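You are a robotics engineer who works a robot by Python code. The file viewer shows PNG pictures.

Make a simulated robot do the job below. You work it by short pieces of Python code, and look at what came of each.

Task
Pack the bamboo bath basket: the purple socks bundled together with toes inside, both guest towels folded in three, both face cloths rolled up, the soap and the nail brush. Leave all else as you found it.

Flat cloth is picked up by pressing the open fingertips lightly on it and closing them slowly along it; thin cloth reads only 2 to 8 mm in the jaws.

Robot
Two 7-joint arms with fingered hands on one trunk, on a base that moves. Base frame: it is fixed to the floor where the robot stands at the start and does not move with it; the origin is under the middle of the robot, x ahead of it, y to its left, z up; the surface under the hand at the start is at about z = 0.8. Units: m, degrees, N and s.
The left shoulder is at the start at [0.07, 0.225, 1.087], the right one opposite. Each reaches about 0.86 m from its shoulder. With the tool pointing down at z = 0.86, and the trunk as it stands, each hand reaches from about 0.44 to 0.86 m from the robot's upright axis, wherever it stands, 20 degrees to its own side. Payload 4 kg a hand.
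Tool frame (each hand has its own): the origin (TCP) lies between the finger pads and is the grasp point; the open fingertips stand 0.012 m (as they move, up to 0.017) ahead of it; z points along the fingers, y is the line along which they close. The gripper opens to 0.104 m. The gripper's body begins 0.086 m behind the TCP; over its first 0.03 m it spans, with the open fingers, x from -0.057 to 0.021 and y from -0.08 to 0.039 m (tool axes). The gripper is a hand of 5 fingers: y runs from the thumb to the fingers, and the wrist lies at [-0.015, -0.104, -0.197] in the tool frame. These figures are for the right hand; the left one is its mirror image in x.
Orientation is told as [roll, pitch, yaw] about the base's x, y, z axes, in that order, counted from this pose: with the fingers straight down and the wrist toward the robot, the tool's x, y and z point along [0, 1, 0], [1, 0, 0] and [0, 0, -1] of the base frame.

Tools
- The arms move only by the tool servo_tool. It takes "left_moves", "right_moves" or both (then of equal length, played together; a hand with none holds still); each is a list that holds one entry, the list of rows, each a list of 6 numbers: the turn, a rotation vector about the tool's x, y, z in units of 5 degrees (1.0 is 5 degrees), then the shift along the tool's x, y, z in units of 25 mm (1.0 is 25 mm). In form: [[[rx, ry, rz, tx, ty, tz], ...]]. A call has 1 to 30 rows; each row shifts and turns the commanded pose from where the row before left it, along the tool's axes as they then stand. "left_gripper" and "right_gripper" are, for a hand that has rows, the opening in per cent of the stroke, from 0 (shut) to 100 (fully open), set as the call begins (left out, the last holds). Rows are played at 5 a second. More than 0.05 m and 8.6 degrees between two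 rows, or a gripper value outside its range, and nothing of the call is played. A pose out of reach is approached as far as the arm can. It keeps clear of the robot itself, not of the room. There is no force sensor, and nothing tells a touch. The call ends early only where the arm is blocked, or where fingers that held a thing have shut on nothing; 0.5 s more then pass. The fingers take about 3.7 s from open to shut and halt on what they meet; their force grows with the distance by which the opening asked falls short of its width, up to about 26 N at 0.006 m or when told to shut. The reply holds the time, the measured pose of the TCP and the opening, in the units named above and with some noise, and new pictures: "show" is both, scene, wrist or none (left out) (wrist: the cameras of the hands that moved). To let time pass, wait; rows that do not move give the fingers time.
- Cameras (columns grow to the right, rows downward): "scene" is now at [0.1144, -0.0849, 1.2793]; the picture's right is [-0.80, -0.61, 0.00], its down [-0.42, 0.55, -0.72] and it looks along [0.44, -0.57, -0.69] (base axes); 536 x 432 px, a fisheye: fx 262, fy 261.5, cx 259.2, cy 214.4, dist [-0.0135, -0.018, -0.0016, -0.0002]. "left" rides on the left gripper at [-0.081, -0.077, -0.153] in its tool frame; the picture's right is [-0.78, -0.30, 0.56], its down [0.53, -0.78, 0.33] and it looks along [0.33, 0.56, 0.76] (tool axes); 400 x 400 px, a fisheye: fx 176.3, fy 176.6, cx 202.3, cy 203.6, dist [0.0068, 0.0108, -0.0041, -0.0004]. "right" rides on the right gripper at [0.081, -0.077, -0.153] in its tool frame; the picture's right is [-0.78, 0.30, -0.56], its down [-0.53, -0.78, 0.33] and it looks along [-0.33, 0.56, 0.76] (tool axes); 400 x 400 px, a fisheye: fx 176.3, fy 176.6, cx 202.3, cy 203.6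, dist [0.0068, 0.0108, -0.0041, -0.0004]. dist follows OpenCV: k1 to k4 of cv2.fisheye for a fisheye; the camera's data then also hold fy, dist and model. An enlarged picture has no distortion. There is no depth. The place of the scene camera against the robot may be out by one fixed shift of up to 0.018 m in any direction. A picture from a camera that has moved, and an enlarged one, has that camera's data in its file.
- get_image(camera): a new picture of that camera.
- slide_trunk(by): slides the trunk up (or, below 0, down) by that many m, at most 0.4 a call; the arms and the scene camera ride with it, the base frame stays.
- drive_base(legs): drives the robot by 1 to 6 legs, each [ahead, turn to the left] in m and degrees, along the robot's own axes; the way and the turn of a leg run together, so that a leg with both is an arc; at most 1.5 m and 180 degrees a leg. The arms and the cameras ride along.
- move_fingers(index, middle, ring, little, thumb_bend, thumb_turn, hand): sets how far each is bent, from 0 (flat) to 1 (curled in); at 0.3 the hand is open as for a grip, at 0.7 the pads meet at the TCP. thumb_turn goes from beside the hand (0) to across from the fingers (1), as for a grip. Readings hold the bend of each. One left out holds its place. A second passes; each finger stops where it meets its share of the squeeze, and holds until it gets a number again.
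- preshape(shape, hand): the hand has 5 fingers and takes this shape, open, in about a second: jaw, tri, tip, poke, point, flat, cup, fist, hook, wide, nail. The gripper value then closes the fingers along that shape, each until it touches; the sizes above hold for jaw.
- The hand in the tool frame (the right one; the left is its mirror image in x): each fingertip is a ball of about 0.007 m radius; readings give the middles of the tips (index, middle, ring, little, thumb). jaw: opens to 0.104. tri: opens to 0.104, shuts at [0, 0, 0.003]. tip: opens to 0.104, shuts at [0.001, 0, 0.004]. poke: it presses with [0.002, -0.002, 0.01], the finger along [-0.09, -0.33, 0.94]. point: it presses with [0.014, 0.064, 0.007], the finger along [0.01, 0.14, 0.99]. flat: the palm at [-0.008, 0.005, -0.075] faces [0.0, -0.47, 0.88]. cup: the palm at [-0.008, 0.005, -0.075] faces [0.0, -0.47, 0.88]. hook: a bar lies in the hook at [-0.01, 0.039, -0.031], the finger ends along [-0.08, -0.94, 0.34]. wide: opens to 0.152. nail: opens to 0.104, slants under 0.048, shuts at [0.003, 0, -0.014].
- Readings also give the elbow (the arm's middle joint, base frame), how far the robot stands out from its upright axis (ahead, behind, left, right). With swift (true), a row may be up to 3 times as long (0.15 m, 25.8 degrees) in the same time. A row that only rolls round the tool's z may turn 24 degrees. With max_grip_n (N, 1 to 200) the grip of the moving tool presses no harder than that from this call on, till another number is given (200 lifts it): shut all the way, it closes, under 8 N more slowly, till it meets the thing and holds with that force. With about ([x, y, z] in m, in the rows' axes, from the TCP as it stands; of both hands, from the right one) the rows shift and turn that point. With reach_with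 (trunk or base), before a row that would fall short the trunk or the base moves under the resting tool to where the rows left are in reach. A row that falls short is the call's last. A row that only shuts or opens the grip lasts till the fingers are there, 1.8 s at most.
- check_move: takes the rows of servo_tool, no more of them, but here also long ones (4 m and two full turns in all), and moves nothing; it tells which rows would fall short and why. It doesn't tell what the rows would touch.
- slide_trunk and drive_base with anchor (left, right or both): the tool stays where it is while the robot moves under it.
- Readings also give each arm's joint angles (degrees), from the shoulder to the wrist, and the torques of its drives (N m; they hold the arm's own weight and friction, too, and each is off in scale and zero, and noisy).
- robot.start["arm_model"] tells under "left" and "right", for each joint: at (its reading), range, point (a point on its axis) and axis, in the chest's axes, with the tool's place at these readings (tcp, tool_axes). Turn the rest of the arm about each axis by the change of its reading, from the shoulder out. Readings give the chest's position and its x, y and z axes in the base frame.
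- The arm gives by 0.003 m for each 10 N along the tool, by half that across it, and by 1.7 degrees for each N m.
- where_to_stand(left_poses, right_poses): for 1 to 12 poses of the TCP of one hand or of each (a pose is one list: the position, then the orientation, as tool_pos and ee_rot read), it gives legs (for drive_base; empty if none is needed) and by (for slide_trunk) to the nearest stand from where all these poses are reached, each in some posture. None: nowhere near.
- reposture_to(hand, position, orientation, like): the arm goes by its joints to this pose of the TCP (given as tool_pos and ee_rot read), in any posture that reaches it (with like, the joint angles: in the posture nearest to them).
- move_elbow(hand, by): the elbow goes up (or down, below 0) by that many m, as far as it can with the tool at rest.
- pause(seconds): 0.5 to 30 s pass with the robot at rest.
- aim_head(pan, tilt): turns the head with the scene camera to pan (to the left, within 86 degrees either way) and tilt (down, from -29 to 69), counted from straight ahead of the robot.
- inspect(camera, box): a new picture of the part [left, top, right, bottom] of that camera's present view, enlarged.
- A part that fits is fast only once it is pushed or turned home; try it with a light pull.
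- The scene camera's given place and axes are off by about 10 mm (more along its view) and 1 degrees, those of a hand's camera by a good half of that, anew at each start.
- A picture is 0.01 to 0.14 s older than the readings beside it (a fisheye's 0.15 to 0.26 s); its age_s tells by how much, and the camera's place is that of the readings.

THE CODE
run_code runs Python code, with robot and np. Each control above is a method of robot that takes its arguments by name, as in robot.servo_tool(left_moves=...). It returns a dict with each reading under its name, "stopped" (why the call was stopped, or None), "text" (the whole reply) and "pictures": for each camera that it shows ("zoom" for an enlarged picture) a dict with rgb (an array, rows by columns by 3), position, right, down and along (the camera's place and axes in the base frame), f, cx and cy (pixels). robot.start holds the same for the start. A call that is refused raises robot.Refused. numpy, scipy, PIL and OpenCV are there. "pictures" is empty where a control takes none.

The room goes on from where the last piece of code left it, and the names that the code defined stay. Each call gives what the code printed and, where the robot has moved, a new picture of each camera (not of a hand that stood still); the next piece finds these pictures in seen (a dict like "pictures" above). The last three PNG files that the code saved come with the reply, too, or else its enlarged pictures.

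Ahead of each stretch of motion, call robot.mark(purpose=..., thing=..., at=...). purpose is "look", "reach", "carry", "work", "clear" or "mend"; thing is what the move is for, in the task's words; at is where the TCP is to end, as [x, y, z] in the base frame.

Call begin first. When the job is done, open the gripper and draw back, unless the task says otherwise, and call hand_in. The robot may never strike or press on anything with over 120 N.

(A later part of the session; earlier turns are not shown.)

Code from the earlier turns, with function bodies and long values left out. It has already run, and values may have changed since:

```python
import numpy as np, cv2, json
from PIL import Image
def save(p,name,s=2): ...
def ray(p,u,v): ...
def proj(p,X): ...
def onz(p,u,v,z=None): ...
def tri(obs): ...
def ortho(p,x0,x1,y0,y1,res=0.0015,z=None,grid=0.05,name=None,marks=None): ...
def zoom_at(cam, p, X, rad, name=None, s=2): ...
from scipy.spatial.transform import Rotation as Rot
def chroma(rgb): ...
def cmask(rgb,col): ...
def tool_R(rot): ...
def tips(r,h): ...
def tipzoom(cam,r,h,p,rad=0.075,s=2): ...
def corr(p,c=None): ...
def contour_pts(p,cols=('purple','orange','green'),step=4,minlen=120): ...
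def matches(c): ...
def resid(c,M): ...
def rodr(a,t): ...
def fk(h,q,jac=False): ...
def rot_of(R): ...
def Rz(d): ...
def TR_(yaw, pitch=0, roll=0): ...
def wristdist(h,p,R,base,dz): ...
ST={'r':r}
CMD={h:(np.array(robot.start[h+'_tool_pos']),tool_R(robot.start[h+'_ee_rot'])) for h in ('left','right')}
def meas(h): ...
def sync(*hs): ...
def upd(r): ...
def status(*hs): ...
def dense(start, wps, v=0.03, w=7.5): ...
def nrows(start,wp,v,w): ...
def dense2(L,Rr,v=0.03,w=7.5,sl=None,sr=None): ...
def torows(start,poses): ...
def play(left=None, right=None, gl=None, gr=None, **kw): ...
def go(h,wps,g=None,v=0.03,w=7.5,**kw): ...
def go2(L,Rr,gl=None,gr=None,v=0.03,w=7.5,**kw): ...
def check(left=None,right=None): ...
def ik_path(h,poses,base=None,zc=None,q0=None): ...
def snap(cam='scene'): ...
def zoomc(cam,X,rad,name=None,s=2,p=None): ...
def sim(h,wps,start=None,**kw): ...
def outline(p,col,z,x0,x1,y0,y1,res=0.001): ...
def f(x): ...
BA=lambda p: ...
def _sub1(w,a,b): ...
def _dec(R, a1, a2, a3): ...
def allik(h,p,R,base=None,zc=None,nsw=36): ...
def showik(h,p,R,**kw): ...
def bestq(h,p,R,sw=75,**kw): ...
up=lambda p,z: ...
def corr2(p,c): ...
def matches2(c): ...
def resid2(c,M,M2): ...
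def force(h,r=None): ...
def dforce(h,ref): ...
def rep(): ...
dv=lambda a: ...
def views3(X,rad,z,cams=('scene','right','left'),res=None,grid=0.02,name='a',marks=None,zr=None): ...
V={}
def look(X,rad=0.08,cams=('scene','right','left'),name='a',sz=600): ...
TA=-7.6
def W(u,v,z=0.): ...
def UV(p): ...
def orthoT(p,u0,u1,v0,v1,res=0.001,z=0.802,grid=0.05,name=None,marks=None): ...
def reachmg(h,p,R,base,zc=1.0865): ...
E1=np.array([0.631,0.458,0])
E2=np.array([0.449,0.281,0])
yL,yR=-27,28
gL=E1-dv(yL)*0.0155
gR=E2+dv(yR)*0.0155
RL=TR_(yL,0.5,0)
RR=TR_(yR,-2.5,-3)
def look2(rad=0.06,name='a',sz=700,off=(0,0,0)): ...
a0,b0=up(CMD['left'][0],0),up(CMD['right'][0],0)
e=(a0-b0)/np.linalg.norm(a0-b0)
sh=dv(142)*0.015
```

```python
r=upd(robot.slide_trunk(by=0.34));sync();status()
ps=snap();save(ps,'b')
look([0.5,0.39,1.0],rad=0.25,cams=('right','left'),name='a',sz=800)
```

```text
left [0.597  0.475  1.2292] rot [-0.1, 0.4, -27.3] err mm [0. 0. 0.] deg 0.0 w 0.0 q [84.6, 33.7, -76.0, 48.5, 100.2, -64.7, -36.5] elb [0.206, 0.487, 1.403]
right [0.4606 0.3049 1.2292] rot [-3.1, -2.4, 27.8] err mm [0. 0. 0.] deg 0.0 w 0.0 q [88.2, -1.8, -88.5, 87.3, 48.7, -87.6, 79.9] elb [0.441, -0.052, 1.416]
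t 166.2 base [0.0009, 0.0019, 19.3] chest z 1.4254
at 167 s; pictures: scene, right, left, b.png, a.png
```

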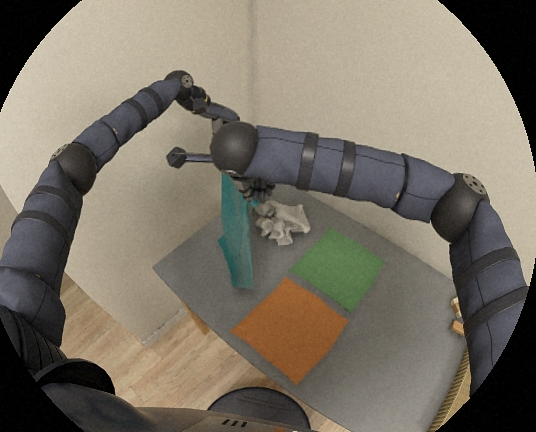

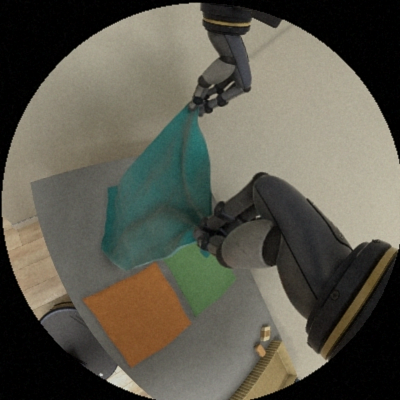

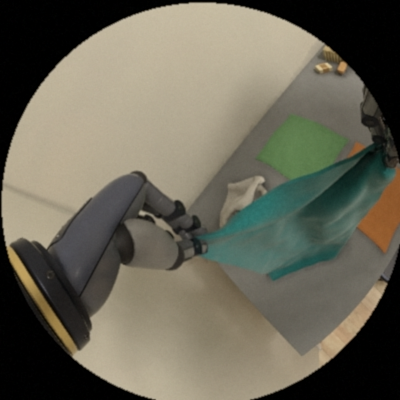

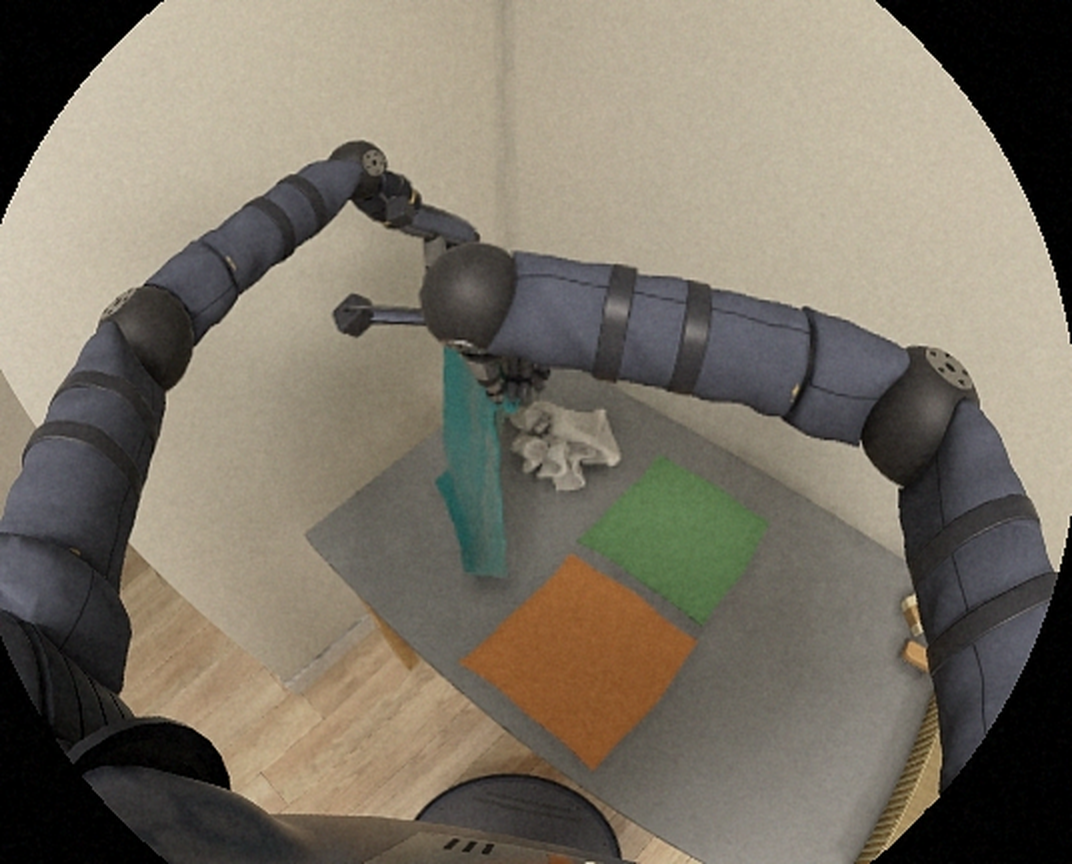

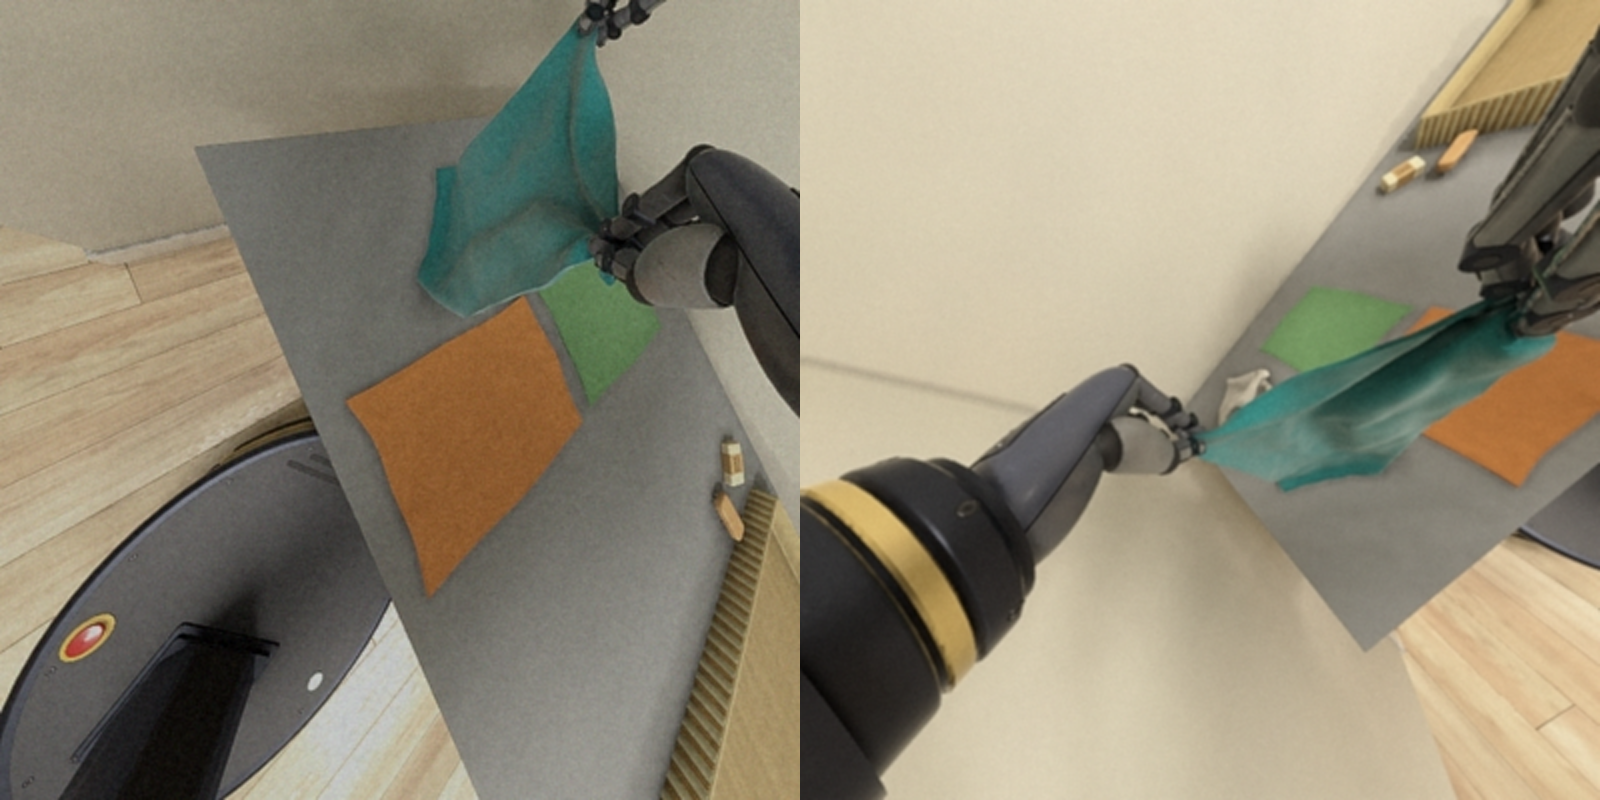

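```python
def B2W(x,y,z):
    b=ST['r']['robot x, y, heading'];q=Rz(b[2])@np.array([x,y,0.]);return np.array([q[0]+b[0],q[1]+b[1],z])
def hdg(): return ST['r']['robot x, y, heading'][2]
a0,b0=CMD['left'][0].copy(),CMD['right'][0].copy();m0=(a0+b0)/2;ang0=np.degrees(np.arctan2(*(a0-b0)[[1,0]]));m1=B2W(0.58,0,1.36);ang1=hdg()+90
L=[(a0+[0,0,0.09],RL)];Rr=[(b0+[0,0,0.09],RR)]
for f in (0.25,0.5,0.75,1):
    an=ang0+(ang1-ang0)*f;m=m0+(m1-m0)*f;m[2]=1.36 if f>0.3 else 1.35;hw=0.109+0.005*f
    L.append((m+dv(an)*hw,TR_(yL+(an-ang0)-12*f,-10*f,0)));Rr.append((m-dv(an)*hw,TR_(yR+(an-ang0),-2.5,-3)))
check(L,Rr)
robot.mark(purpose='carry',thing='teal guest towel to the free part of the table',at=Rr[-1][0].tolist())
go2(L,Rr,v=0.025,w=6);status()
ps=snap();save(ps,'b')
```

```text
every row is in reach
left fingertips at the last pose, as now bent (base frame): [[0.519, 0.296, 1.357], [0.513, 0.31, 1.356], [0.502, 0.326, 1.36], [0.496, 0.34, 1.373], [0.504, 0.297, 1.355]]
right fingertips at the last pose, as now bent (base frame): [[0.58, 0.091, 1.356], [0.599, 0.088, 1.358], [0.614, 0.084, 1.363], [0.628, 0.084, 1.375], [0.586, 0.086, 1.359]]
left [0.5115 0.3003 1.3601] rot [0.1, -9.9, 19.4] err mm [ 0.9 -0.9  0.1] deg 0.4 w 0.0 q [102.5, 38.6, -85.1, 109.6, 59.0, -83.6, 71.8] elb [0.179, 0.502, 1.486]
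right [0.5866 0.0858 1.3607] rot [-3.1, -3.0, 86.0] err mm [ 0.6 -0.2  0.7] deg 0.5 w 0.0 q [88.4, 38.9, -64.8, 88.2, 97.3, -75.2, -18.3] elb [0.457, -0.284, 1.427]
t 171.1 base [0.0009, 0.0019, 19.3] chest z 1.4255
at 172 s; pictures: scene, right, left, b.png
```

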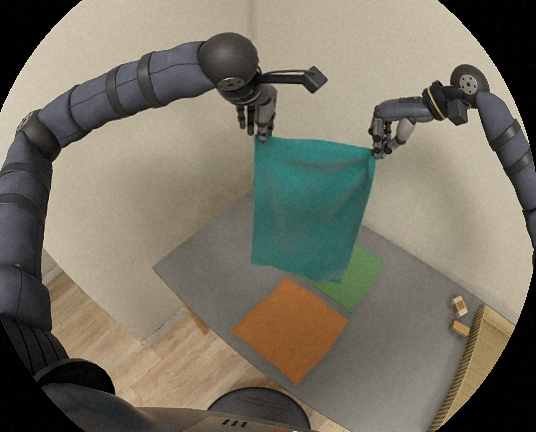

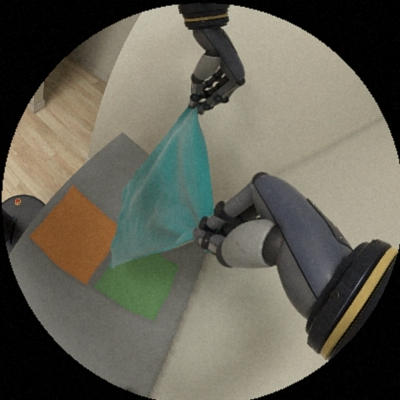

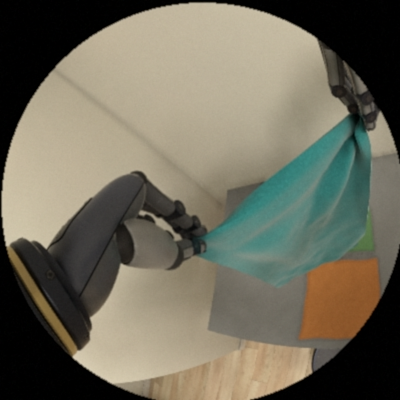

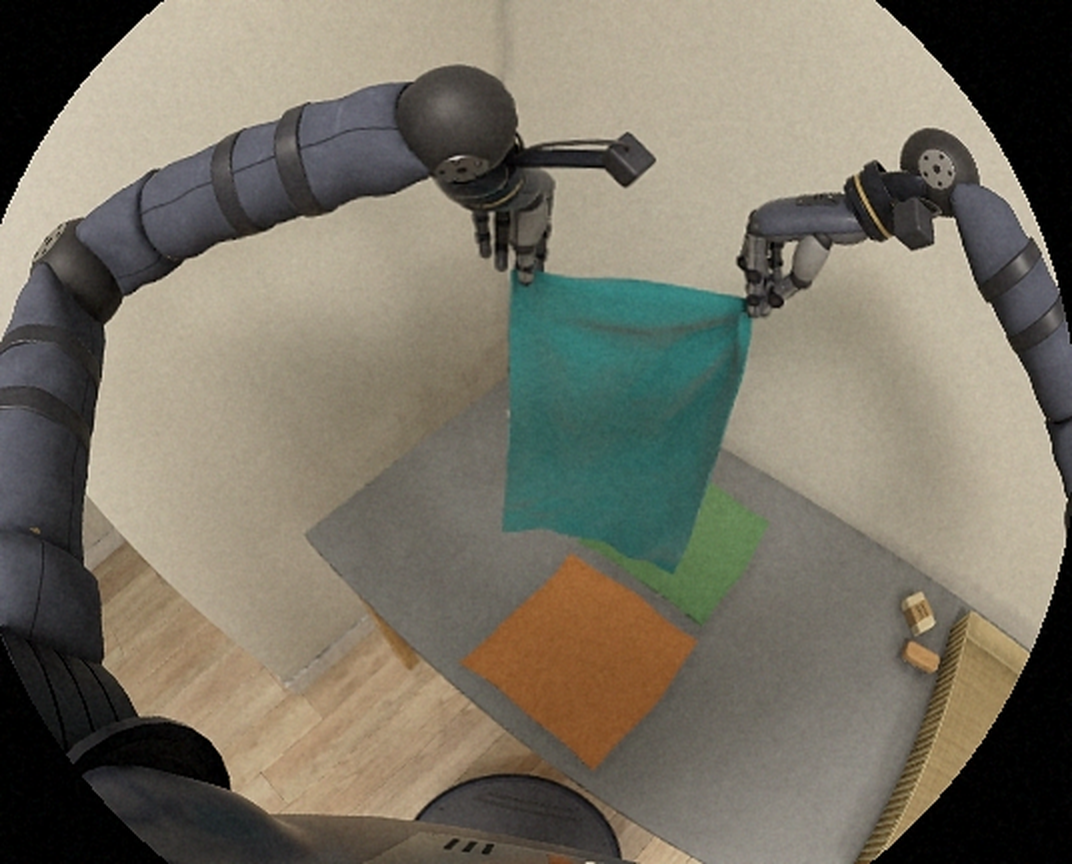

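```python
pS=corr(ps);pR=corr(snap('right'));pLc=corr(snap('left'))
print('bottom R',tri([(pS,675/2,573/2),(pR,112,268)]));print('bottom L',tri([(pS,503/2,530/2),(pLc,281,287)]))
def legs_end(legs):
    b=ST['r']['robot x, y, heading'];x_,y_,h=b[0],b[1],np.radians(b[2])
    for d,t in legs:
        for i in range(50):
            h+=np.radians(t)/100;x_+=d/50*np.cos(h);y_+=d/50*np.sin(h);h+=np.radians(t)/100
        print('   uv',UV([x_,y_]),'rel',round(np.degrees(h)-TA,1))
legs=[[-0.24,20],[0,-46.9],[0.15,0]];legs_end(legs)
robot.mark(purpose='carry',thing='teal guest towel to the free part of the table',at=W(0.54,-0.26,1.36).tolist())
r=upd(robot.drive_base(legs=legs));sync();status();print(UV(r['robot x, y, heading']),UV(CMD['left'][0]),UV(CMD['right'][0]))
```

```text
bottom R (array([0.5814, 0.0623, 0.8771]), [array([-0.2, -0.2]), array([-0.2,  0.2])])
bottom L (array([0.4887, 0.3235, 0.9103]), [array([1.3, 0.4]), array([-1.2,  0.5])])
   uv [-0.1903 -0.1414] rel 46.9
   uv [-0.1903 -0.1414] rel 0.0
   uv [-0.0403 -0.1414] rel 0.0
left [ 0.5309 -0.0862  1.3596] rot [-0.1, -10.0, -6.3] err mm [0. 0. 0.] deg 0.0 w 0.0 q [102.3, 38.8, -84.9, 109.8, 58.8, -83.5, 71.8] elb [0.317, 0.241, 1.485]
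right [ 0.5055 -0.3128  1.3595] rot [-3.0, -2.6, 60.2] err mm [0. 0. 0.] deg 0.0 w 0.0 q [88.5, 38.7, -64.8, 88.1, 97.2, -75.6, -18.2] elb [0.228, -0.588, 1.427]
t 181.1 base [-0.0597, -0.1392, -6.7] chest z 1.4255
[-0.0408 -0.1459] [ 0.5376 -0.0152] [ 0.5424 -0.2432]
at 182 s; pictures: scene, right, left
```

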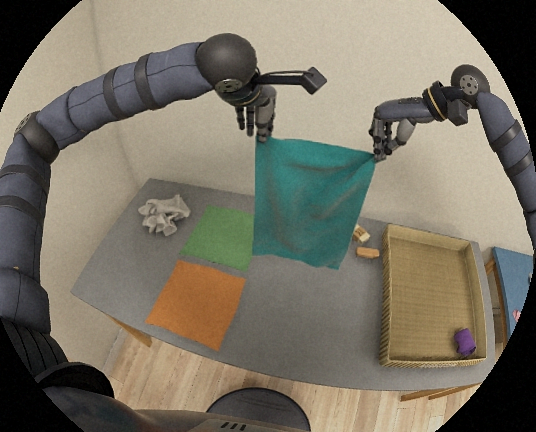

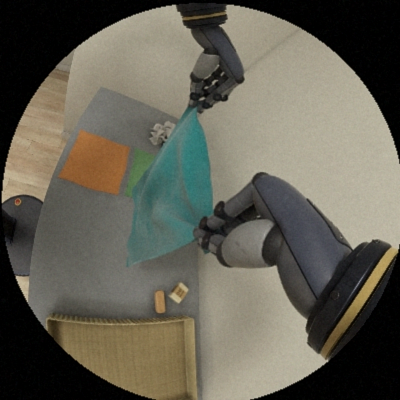

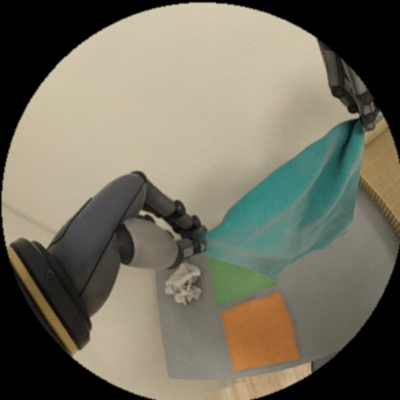

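```python
def TT(yaw,pitch=0,roll=0,lean=0):
    # table-frame yaw; lean>0 tips the top of the hand away from the robot (about the table's v axis)
    return Rz(TA)@Rot.from_euler('y',lean,degrees=True).as_matrix()@TR_(yaw,pitch,roll)
vL,vR=-0.021,-0.253
def pair(u,z,lean,n=None,yl=0,yr=67,vl=None,vr=None,du=0.,dz=0.):
    a=(W(u,vL if vl is None else vl,z),TT(yl,0,0,lean));b=(W(u+du,vR if vr is None else vr,z+dz),TT(yr,-2.5,-3,lean))
    return (a+(n,),b+(n,)) if n else (a,b)
seq=[pair(0.66,1.35,-20),pair(0.735,1.315,-28),pair(0.715,1.275,-26),pair(0.58,1.15,-12),pair(0.41,0.995,0)]
check([s_[0] for s_ in seq],[s_[1] for s_ in seq])
```

```text
every row is in reach
left fingertips at the last pose, as now bent (base frame): [[0.407, -0.082, 0.991], [0.41, -0.066, 0.991], [0.407, -0.047, 0.995], [0.409, -0.033, 1.008], [0.396, -0.074, 0.992]]
right fingertips at the last pose, as now bent (base frame): [[0.369, -0.296, 0.991], [0.384, -0.31, 0.993], [0.396, -0.319, 0.997], [0.409, -0.325, 1.01], [0.372, -0.304, 0.995]]
at 185 s; pictures: scene
```

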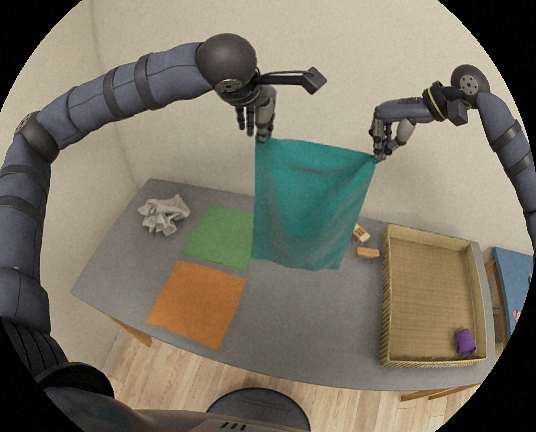

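```python
robot.mark(purpose='work',thing='teal guest towel (lay out flat)',at=W(0.41,vR,0.995).tolist())
seq=[pair(0.66,1.35,-20,6),pair(0.72,1.33,-26,4),pair(0.735,1.312,-28,3),pair(0.715,1.272,-26,4),pair(0.58,1.15,-12,9),pair(0.41,0.995,0,12)]
go2([s_[0] for s_ in seq],[s_[1] for s_ in seq]);status()
ps=corr(snap());zs_=zoomc('scene',W(0.55,-0.14,0.83),0.28,'b');orthoT(zs_,0.25,0.9,-0.45,0.15,z=0.805,res=0.0008,name='a');
```

```text
left [ 0.4026 -0.0748  0.9962] rot [0.0, 0.1, -7.6] err mm [-1.   0.2  1.2] deg 0.1 w 0.0 q [62.4, 39.2, -104.0, 115.5, 16.8, -72.4, 95.3] elb [0.289, 0.247, 1.296]
right [ 0.3712 -0.3042  0.9962] rot [-3.1, -2.3, 59.3] err mm [-1.7  0.8  1.2] deg 0.2 w 0.0 q [45.3, 50.7, -77.4, 107.6, 60.9, -37.8, -11.7] elb [0.116, -0.626, 1.27]
t 195.3 base [-0.0598, -0.1391, -6.7] chest z 1.4246
at 196 s; pictures: scene, right, left, b.png, a.png
```

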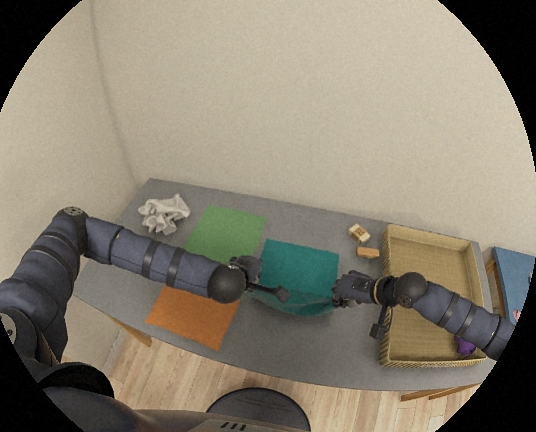

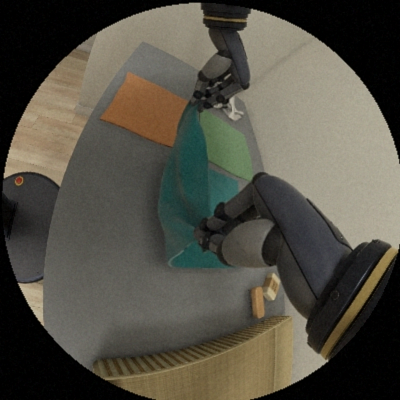

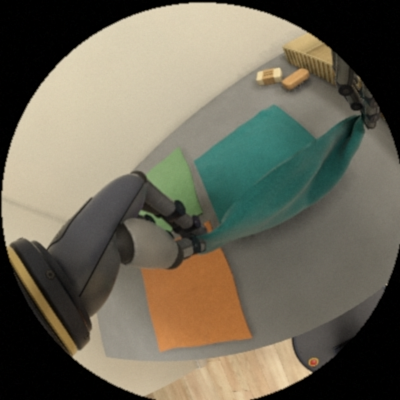

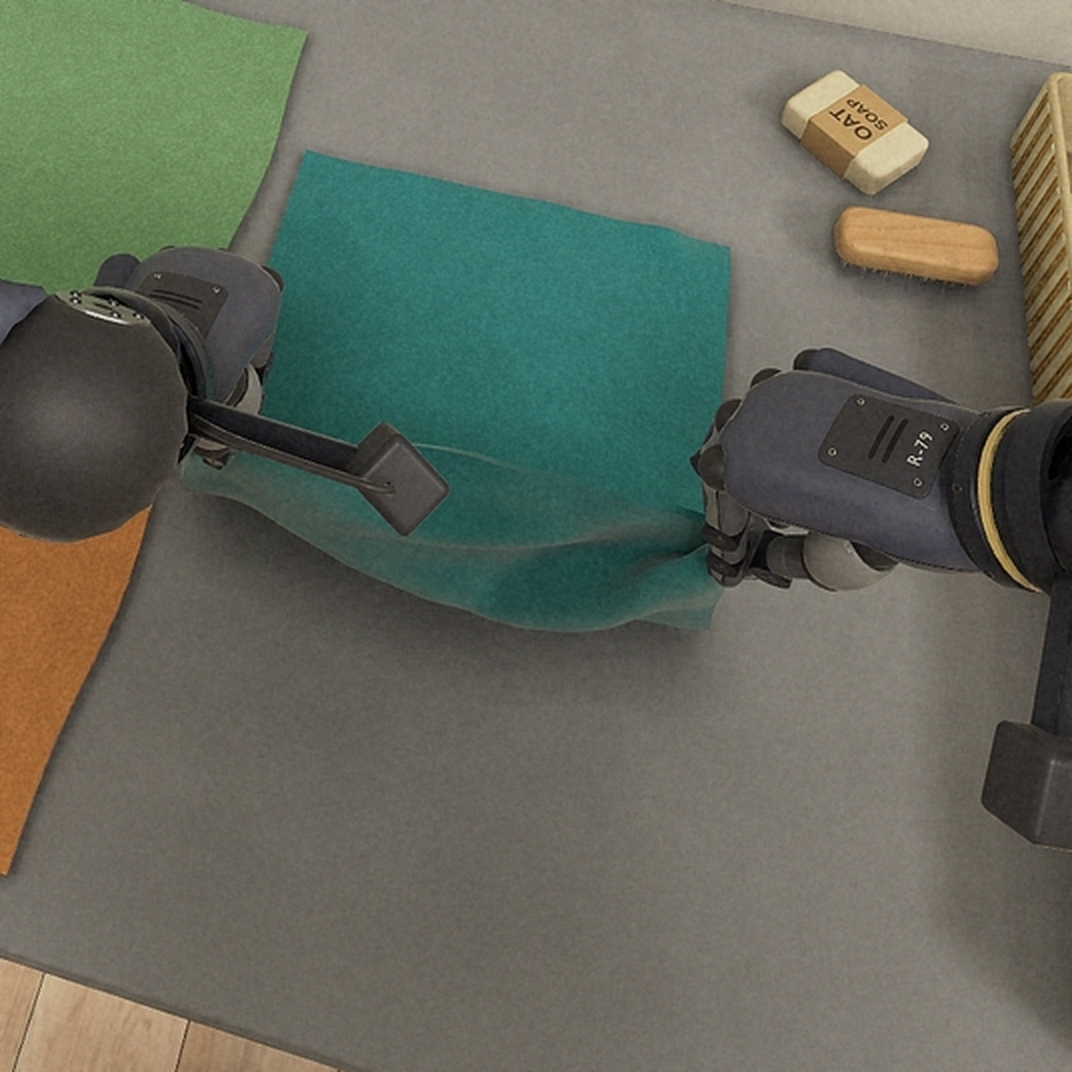

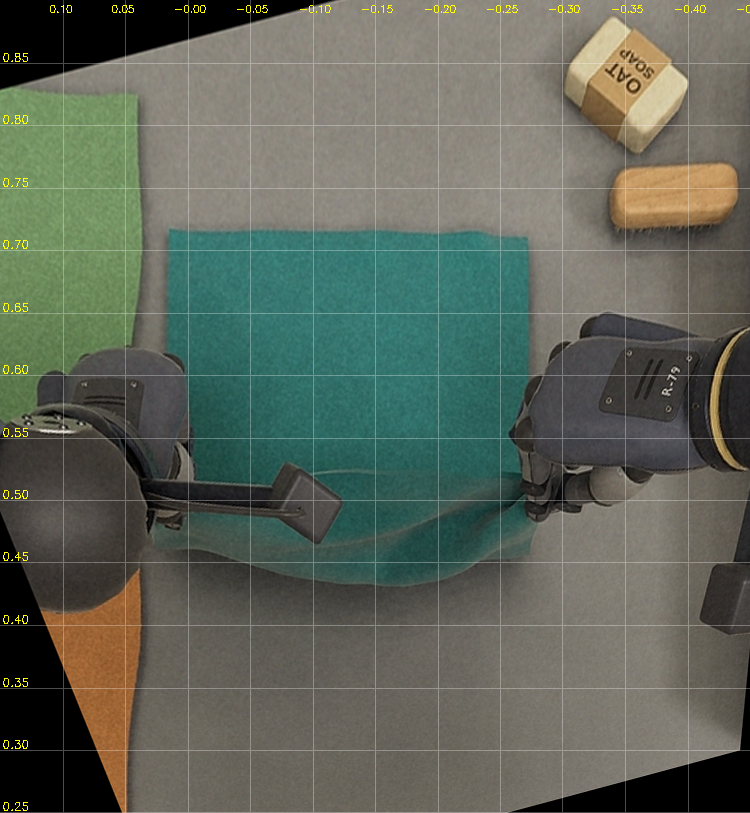

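```python
vL,vR=-0.010,-0.237
robot.mark(purpose='work',thing='teal guest towel (first fold)',at=W(0.513,vR,0.826).tolist())
seq=[pair(0.41,0.96,2,4,vl=-0.014,vr=-0.244),pair(0.455,0.905,6,5),pair(0.497,0.855,10,5),pair(0.514,0.828,12,4,du=-0.003)]
go2([s_[0] for s_ in seq],[s_[1] for s_ in seq]);status()
zs_=zoomc('scene',W(0.55,-0.13,0.82),0.22,'b');orthoT(zs_,0.3,0.8,-0.38,0.12,z=0.808,res=0.0007,name='a');look2(0.09,name='c')
```

```text
left [ 0.5077 -0.0778  0.8296] rot [0.0, 11.5, -7.7] err mm [-0.5  0.1  1.6] deg 0.5 w 0.0 q [56.3, 18.2, -107.3, 58.1, 40.9, -38.4, 73.1] elb [0.304, 0.136, 1.243]
right [ 0.4733 -0.3021  0.8288] rot [7.8, 2.2, 59.4] err mm [-1.9  0.4  0.8] deg 0.2 w 0.0 q [44.7, 14.4, -70.6, 34.2, 101.5, -44.5, -69.7] elb [0.207, -0.456, 1.2]
t 200.4 base [-0.0598, -0.1391, -6.7] chest z 1.4255
at 200 s; pictures: scene, right, left, b.png, a.png, c.png
```

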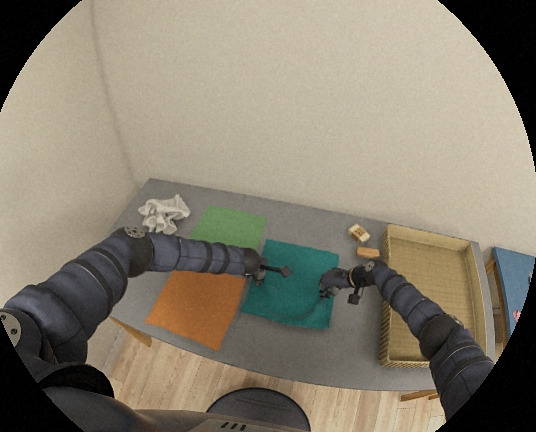

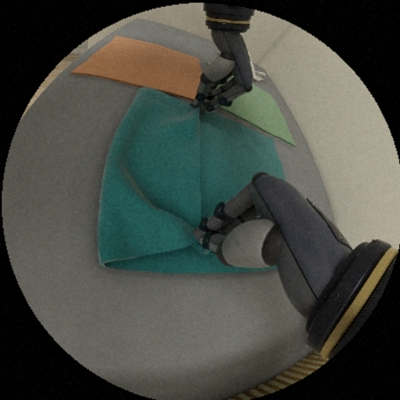

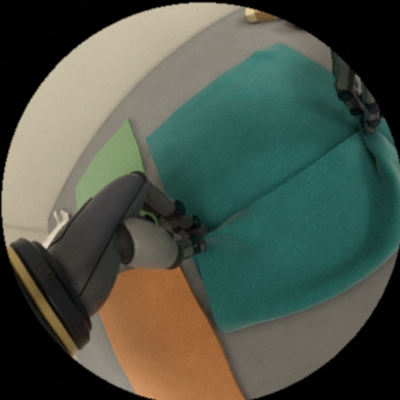

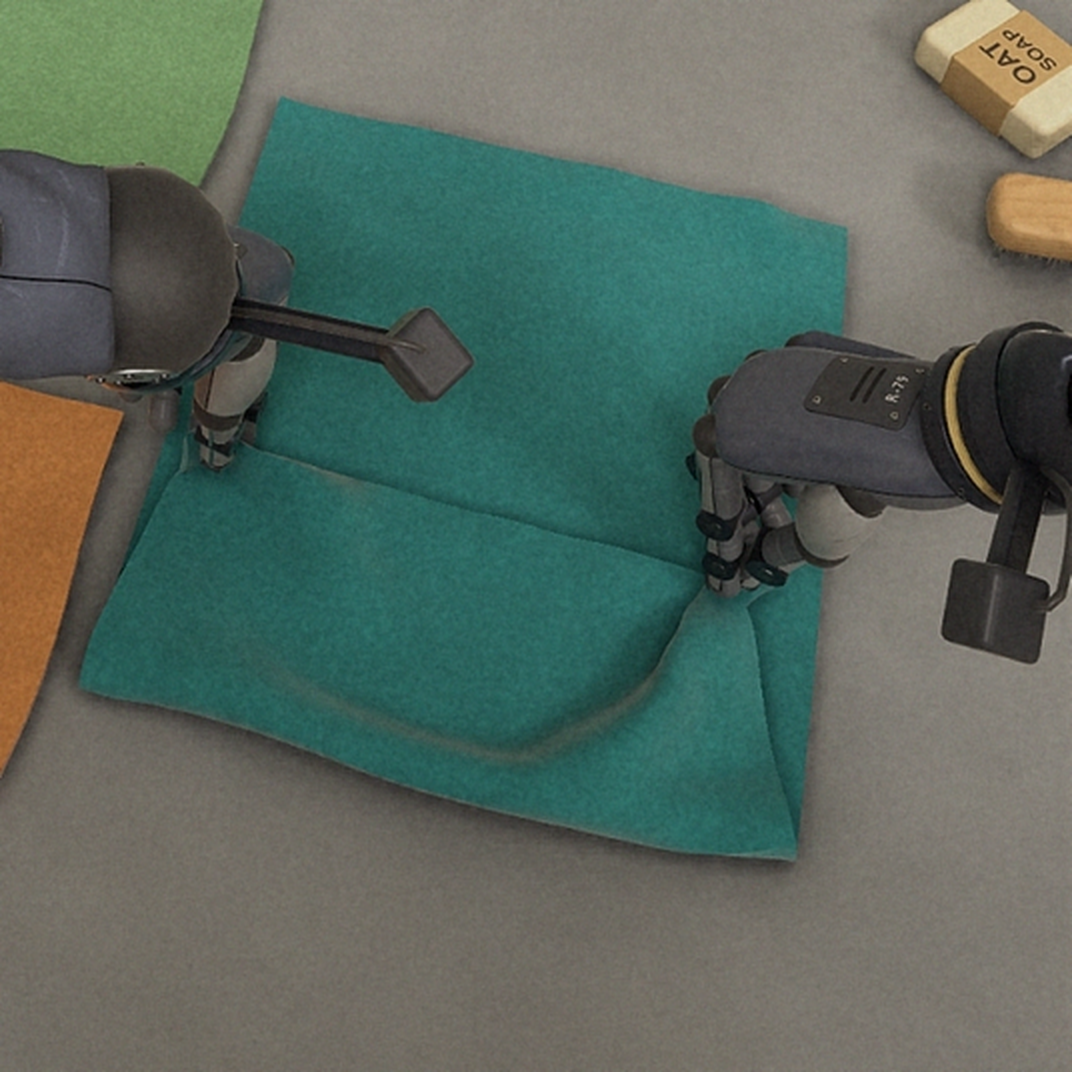

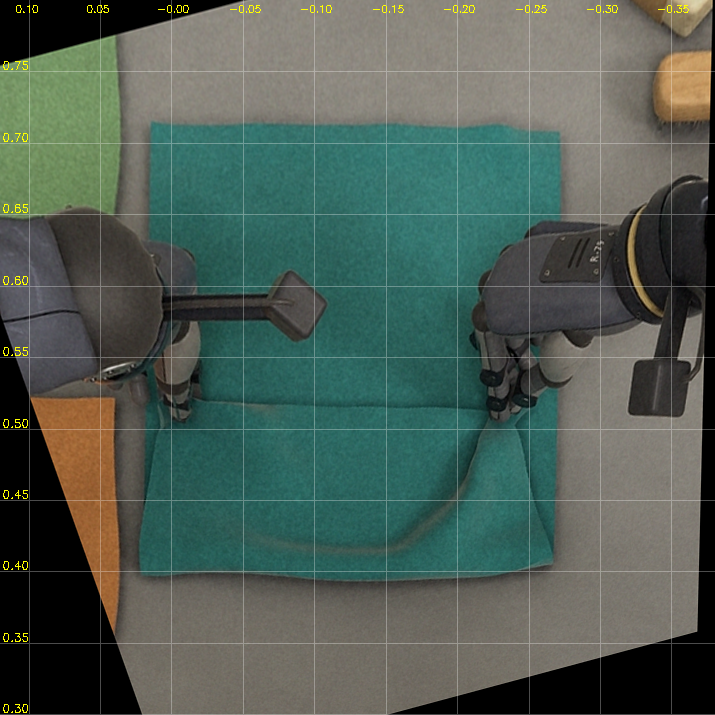

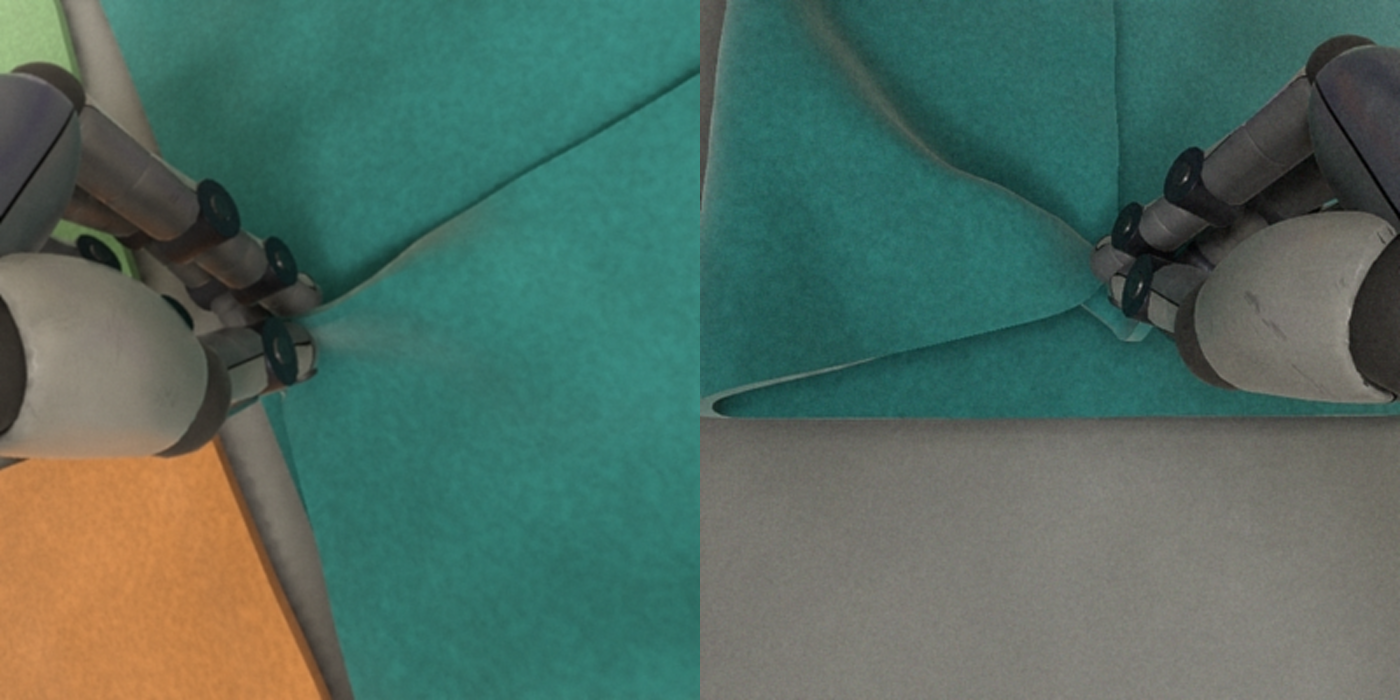

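```python
seq=[pair(0.519,0.852,12,3),pair(0.536,0.843,12,3),pair(0.541,0.825,12,3,du=-0.004)]
go2([s_[0] for s_ in seq],[s_[1] for s_ in seq]);status()
robot.mark(purpose='clear',thing='teal guest towel',at=W(0.56,vR,0.88).tolist())
pl,Rl=CMD['left'];pr,Rr_=CMD['right'];yl_=dv(TA);yr_=dv(TA+67)
go2([(pl+yl_*0.012+[0,0,0.004],Rl,7),(pl+yl_*0.012+[0,0,0.05],TT(0,0,0,4),3)],[(pr-yr_*0.016+[0,0,0.002],Rr_,7),(pr-yr_*0.022+[0,0,0.05],TT(55,-2.5,-3,4),3)],gl=0.04,gr=0.04);status()
zs_=zoomc('scene',W(0.55,-0.13,0.82),0.22,'b');orthoT(zs_,0.3,0.8,-0.38,0.12,z=0.808,res=0.0007,name='a');look2(0.1,name='c',off=(0,0,-0.05))
```

```text
left [ 0.5354 -0.082   0.826 ] rot [-0.2, 12.0, -7.7] err mm [ 0.5 -0.5  1. ] deg 0.2 w 0.0 q [55.8, 13.4, -105.6, 46.6, 49.6, -35.0, 62.4] elb [0.305, 0.108, 1.239]
right [ 0.497  -0.3045  0.8307] rot [7.8, 2.2, 59.4] err mm [-3.9  1.4  5.7] deg 0.2 w 0.0 q [50.4, 1.2, -63.5, 5.8, 106.0, -50.6, -87.4] elb [0.242, -0.385, 1.222]
t 202.8 base [-0.0598, -0.1391, -6.7] chest z 1.4262
left [ 0.5477 -0.0837  0.8763] rot [-0.2, 3.8, -7.6] err mm [ 0.9 -0.7  1.3] deg 0.3 w 0.041 q [59.9, 20.7, -105.8, 63.5, 32.0, -40.3, 79.8] elb [0.313, 0.149, 1.263]
right [ 0.4852 -0.3235  0.8808] rot [0.2, 0.0, 47.3] err mm [-4.5  1.4  5.8] deg 0.2 w 0.0394 q [47.5, 29.8, -81.0, 63.6, 81.8, -28.6, -31.1] elb [0.185, -0.537, 1.228]
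t 205.3 base [-0.0598, -0.1391, -6.7] chest z 1.4256
at 206 s; pictures: scene, right, left, b.png, a.png, c.png
```

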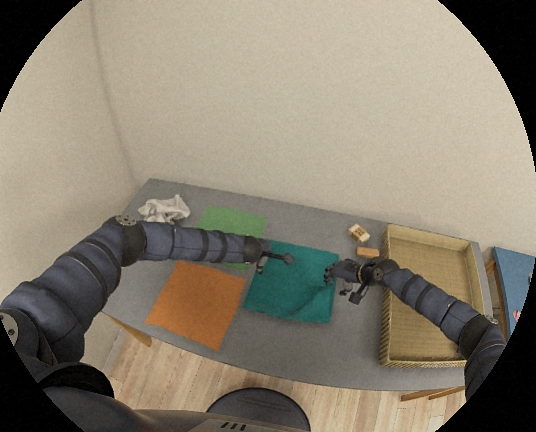

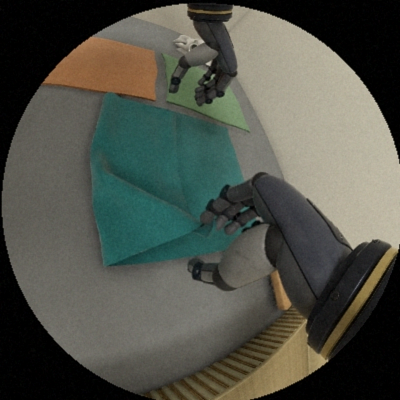

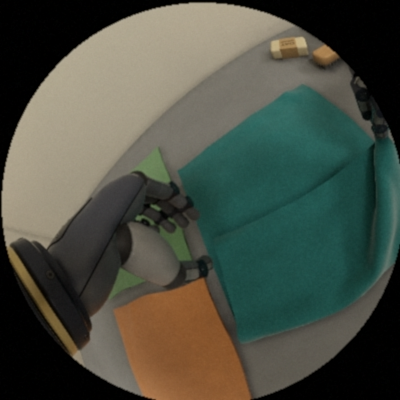

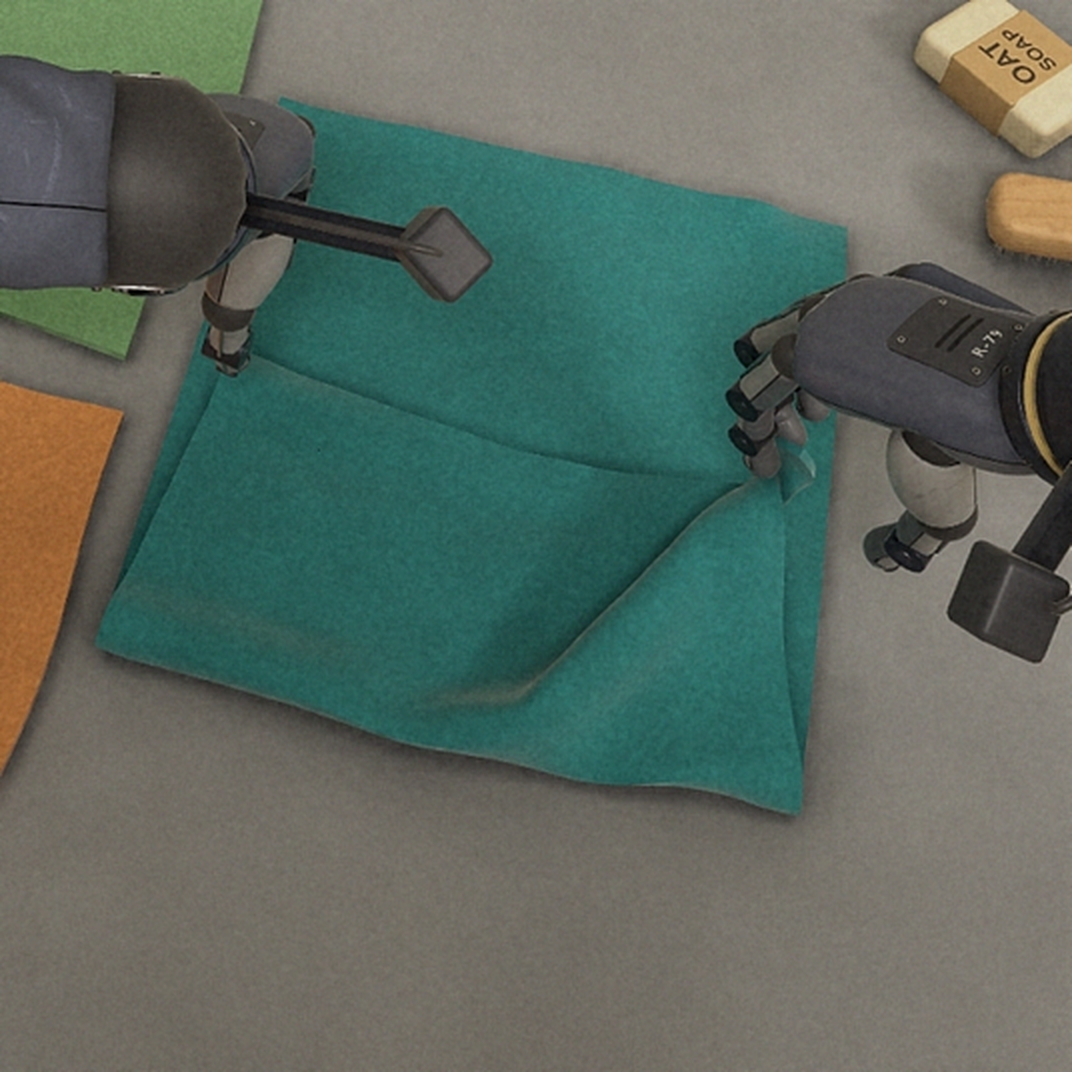

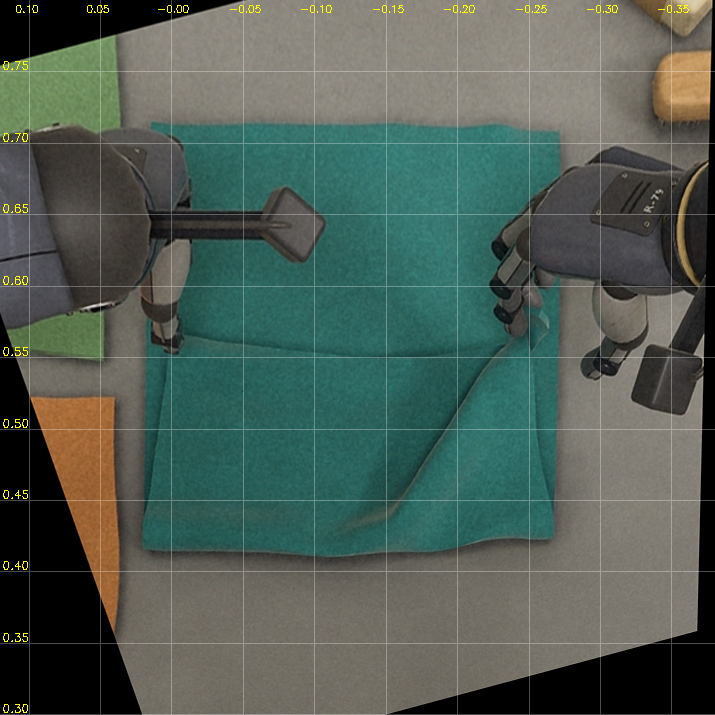

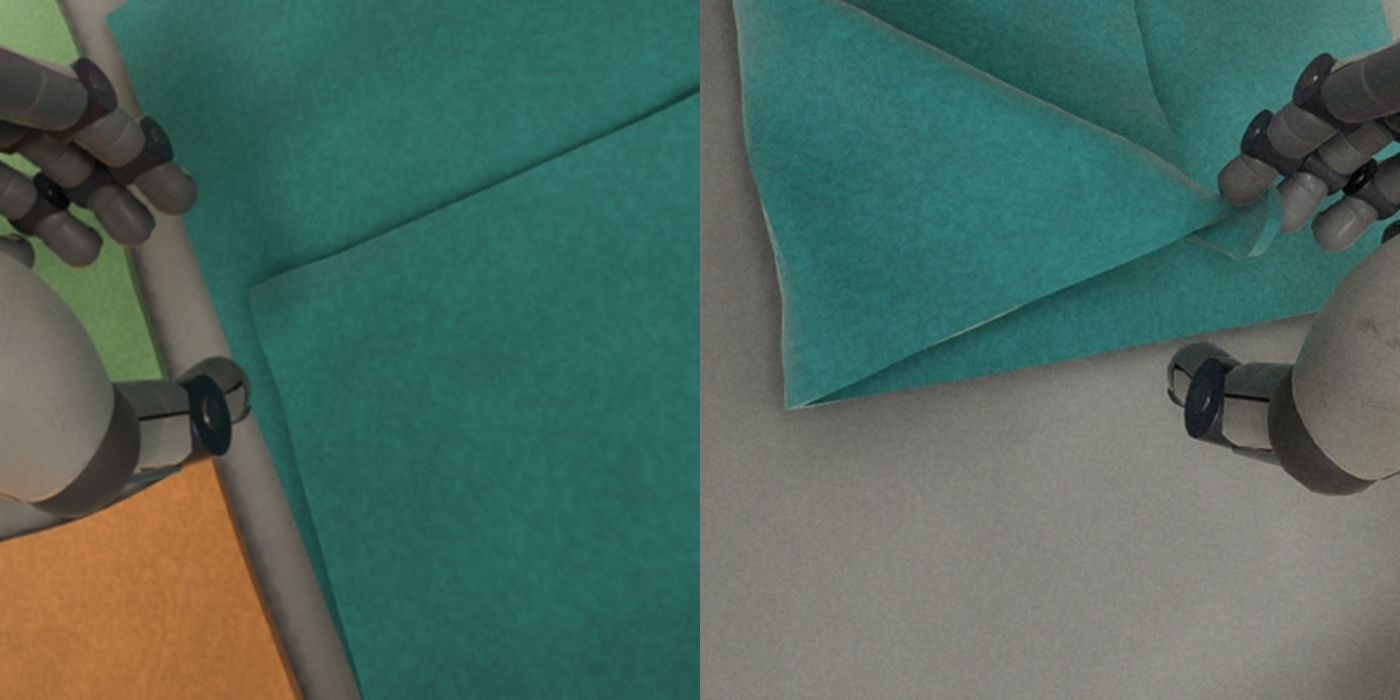

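```python
sync();r=ST['r'];print(r['right_bend']);T=tips(r,'right');print([UV(t) for t in T],T[:,2])
look(T[0],rad=0.04,name='a')
```

```text
[0.55, 0.55, 0.54, 0.55, 0.53, 1.0]
[array([ 0.5334, -0.2321]), array([ 0.548 , -0.2405]), array([ 0.5615, -0.2482]), array([ 0.5754, -0.2578]), array([ 0.5068, -0.28  ])] [0.8758 0.877  0.8807 0.8927 0.8774]
at 206 s; pictures: a.png
```

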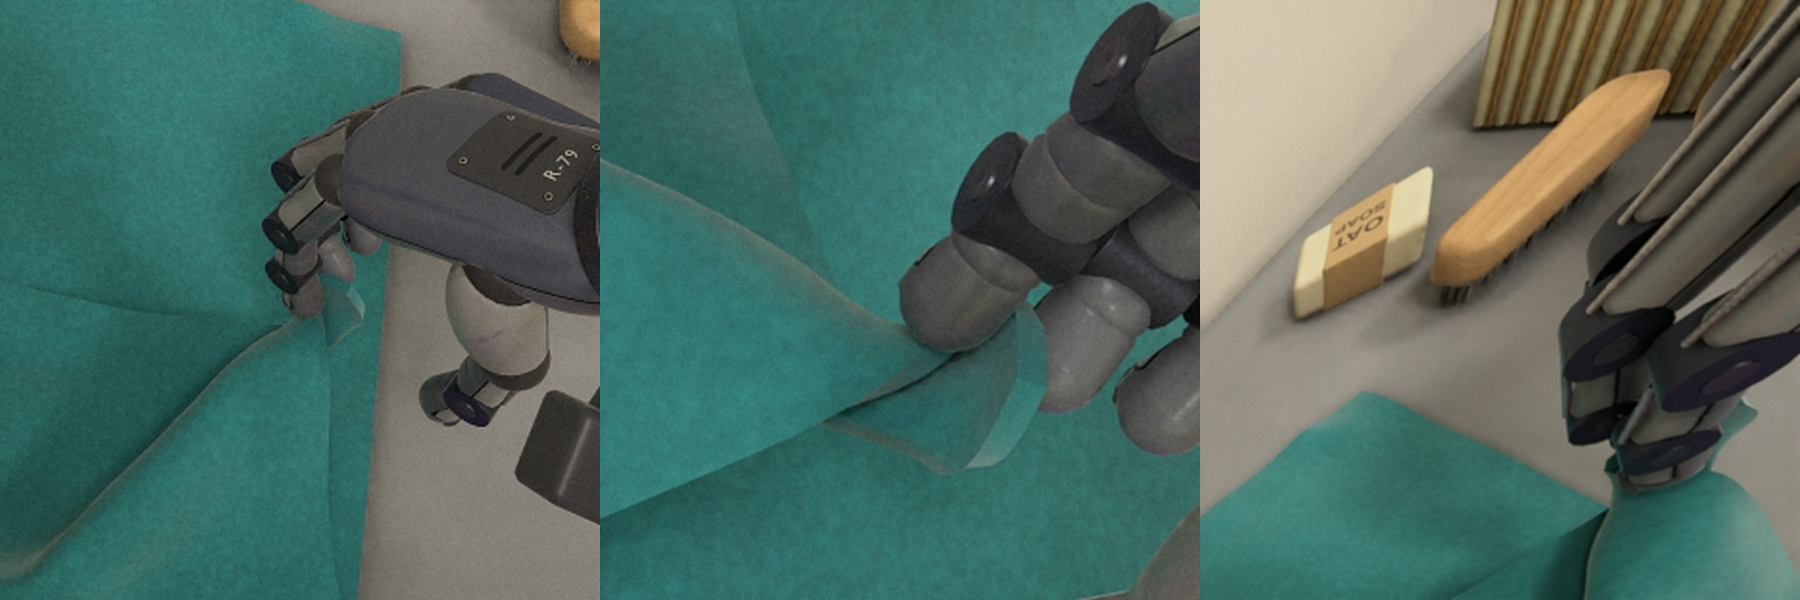

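```python
pr,Rr_=CMD['right'];d=W(0.008,-0.024)
robot.mark(purpose='mend',thing='corner of the teal guest towel',at=(pr+d-[0,0,0.05]).tolist())
go('right',[(pr+d*0.7-[0,0,0.02],Rr_,2),(pr+d-[0,0,0.048],Rr_,3)]);status('right')
r=upd(robot.move_fingers(hand='right',index=0.45,middle=0.68,ring=0.68,little=0.68));print(r['right_fingertips'])
T=tips(r,'right');look(T[0]*0.5+T[1]*0.5,rad=0.06,name='a')
```

```text
right [ 0.4901 -0.3485  0.8326] rot [0.3, 0.1, 47.3] err mm [ 0.1 -0.2 -0.2] deg 0.1 w 0.0413 q [42.6, 23.8, -73.5, 47.3, 94.9, -29.6, -54.6] elb [0.182, -0.505, 1.201]
t 207.2 base [-0.0598, -0.1391, -6.7] chest z 1.4256
[[0.0061, 0.0403, 0.0036], [-0.0103, 0.01, 0.004], [-0.0283, 0.0107, 0.0001], [-0.0433, 0.0133, -0.0121], [0.0002, -0.0284, 0.0024]]
at 209 s; pictures: scene, right, a.png
```

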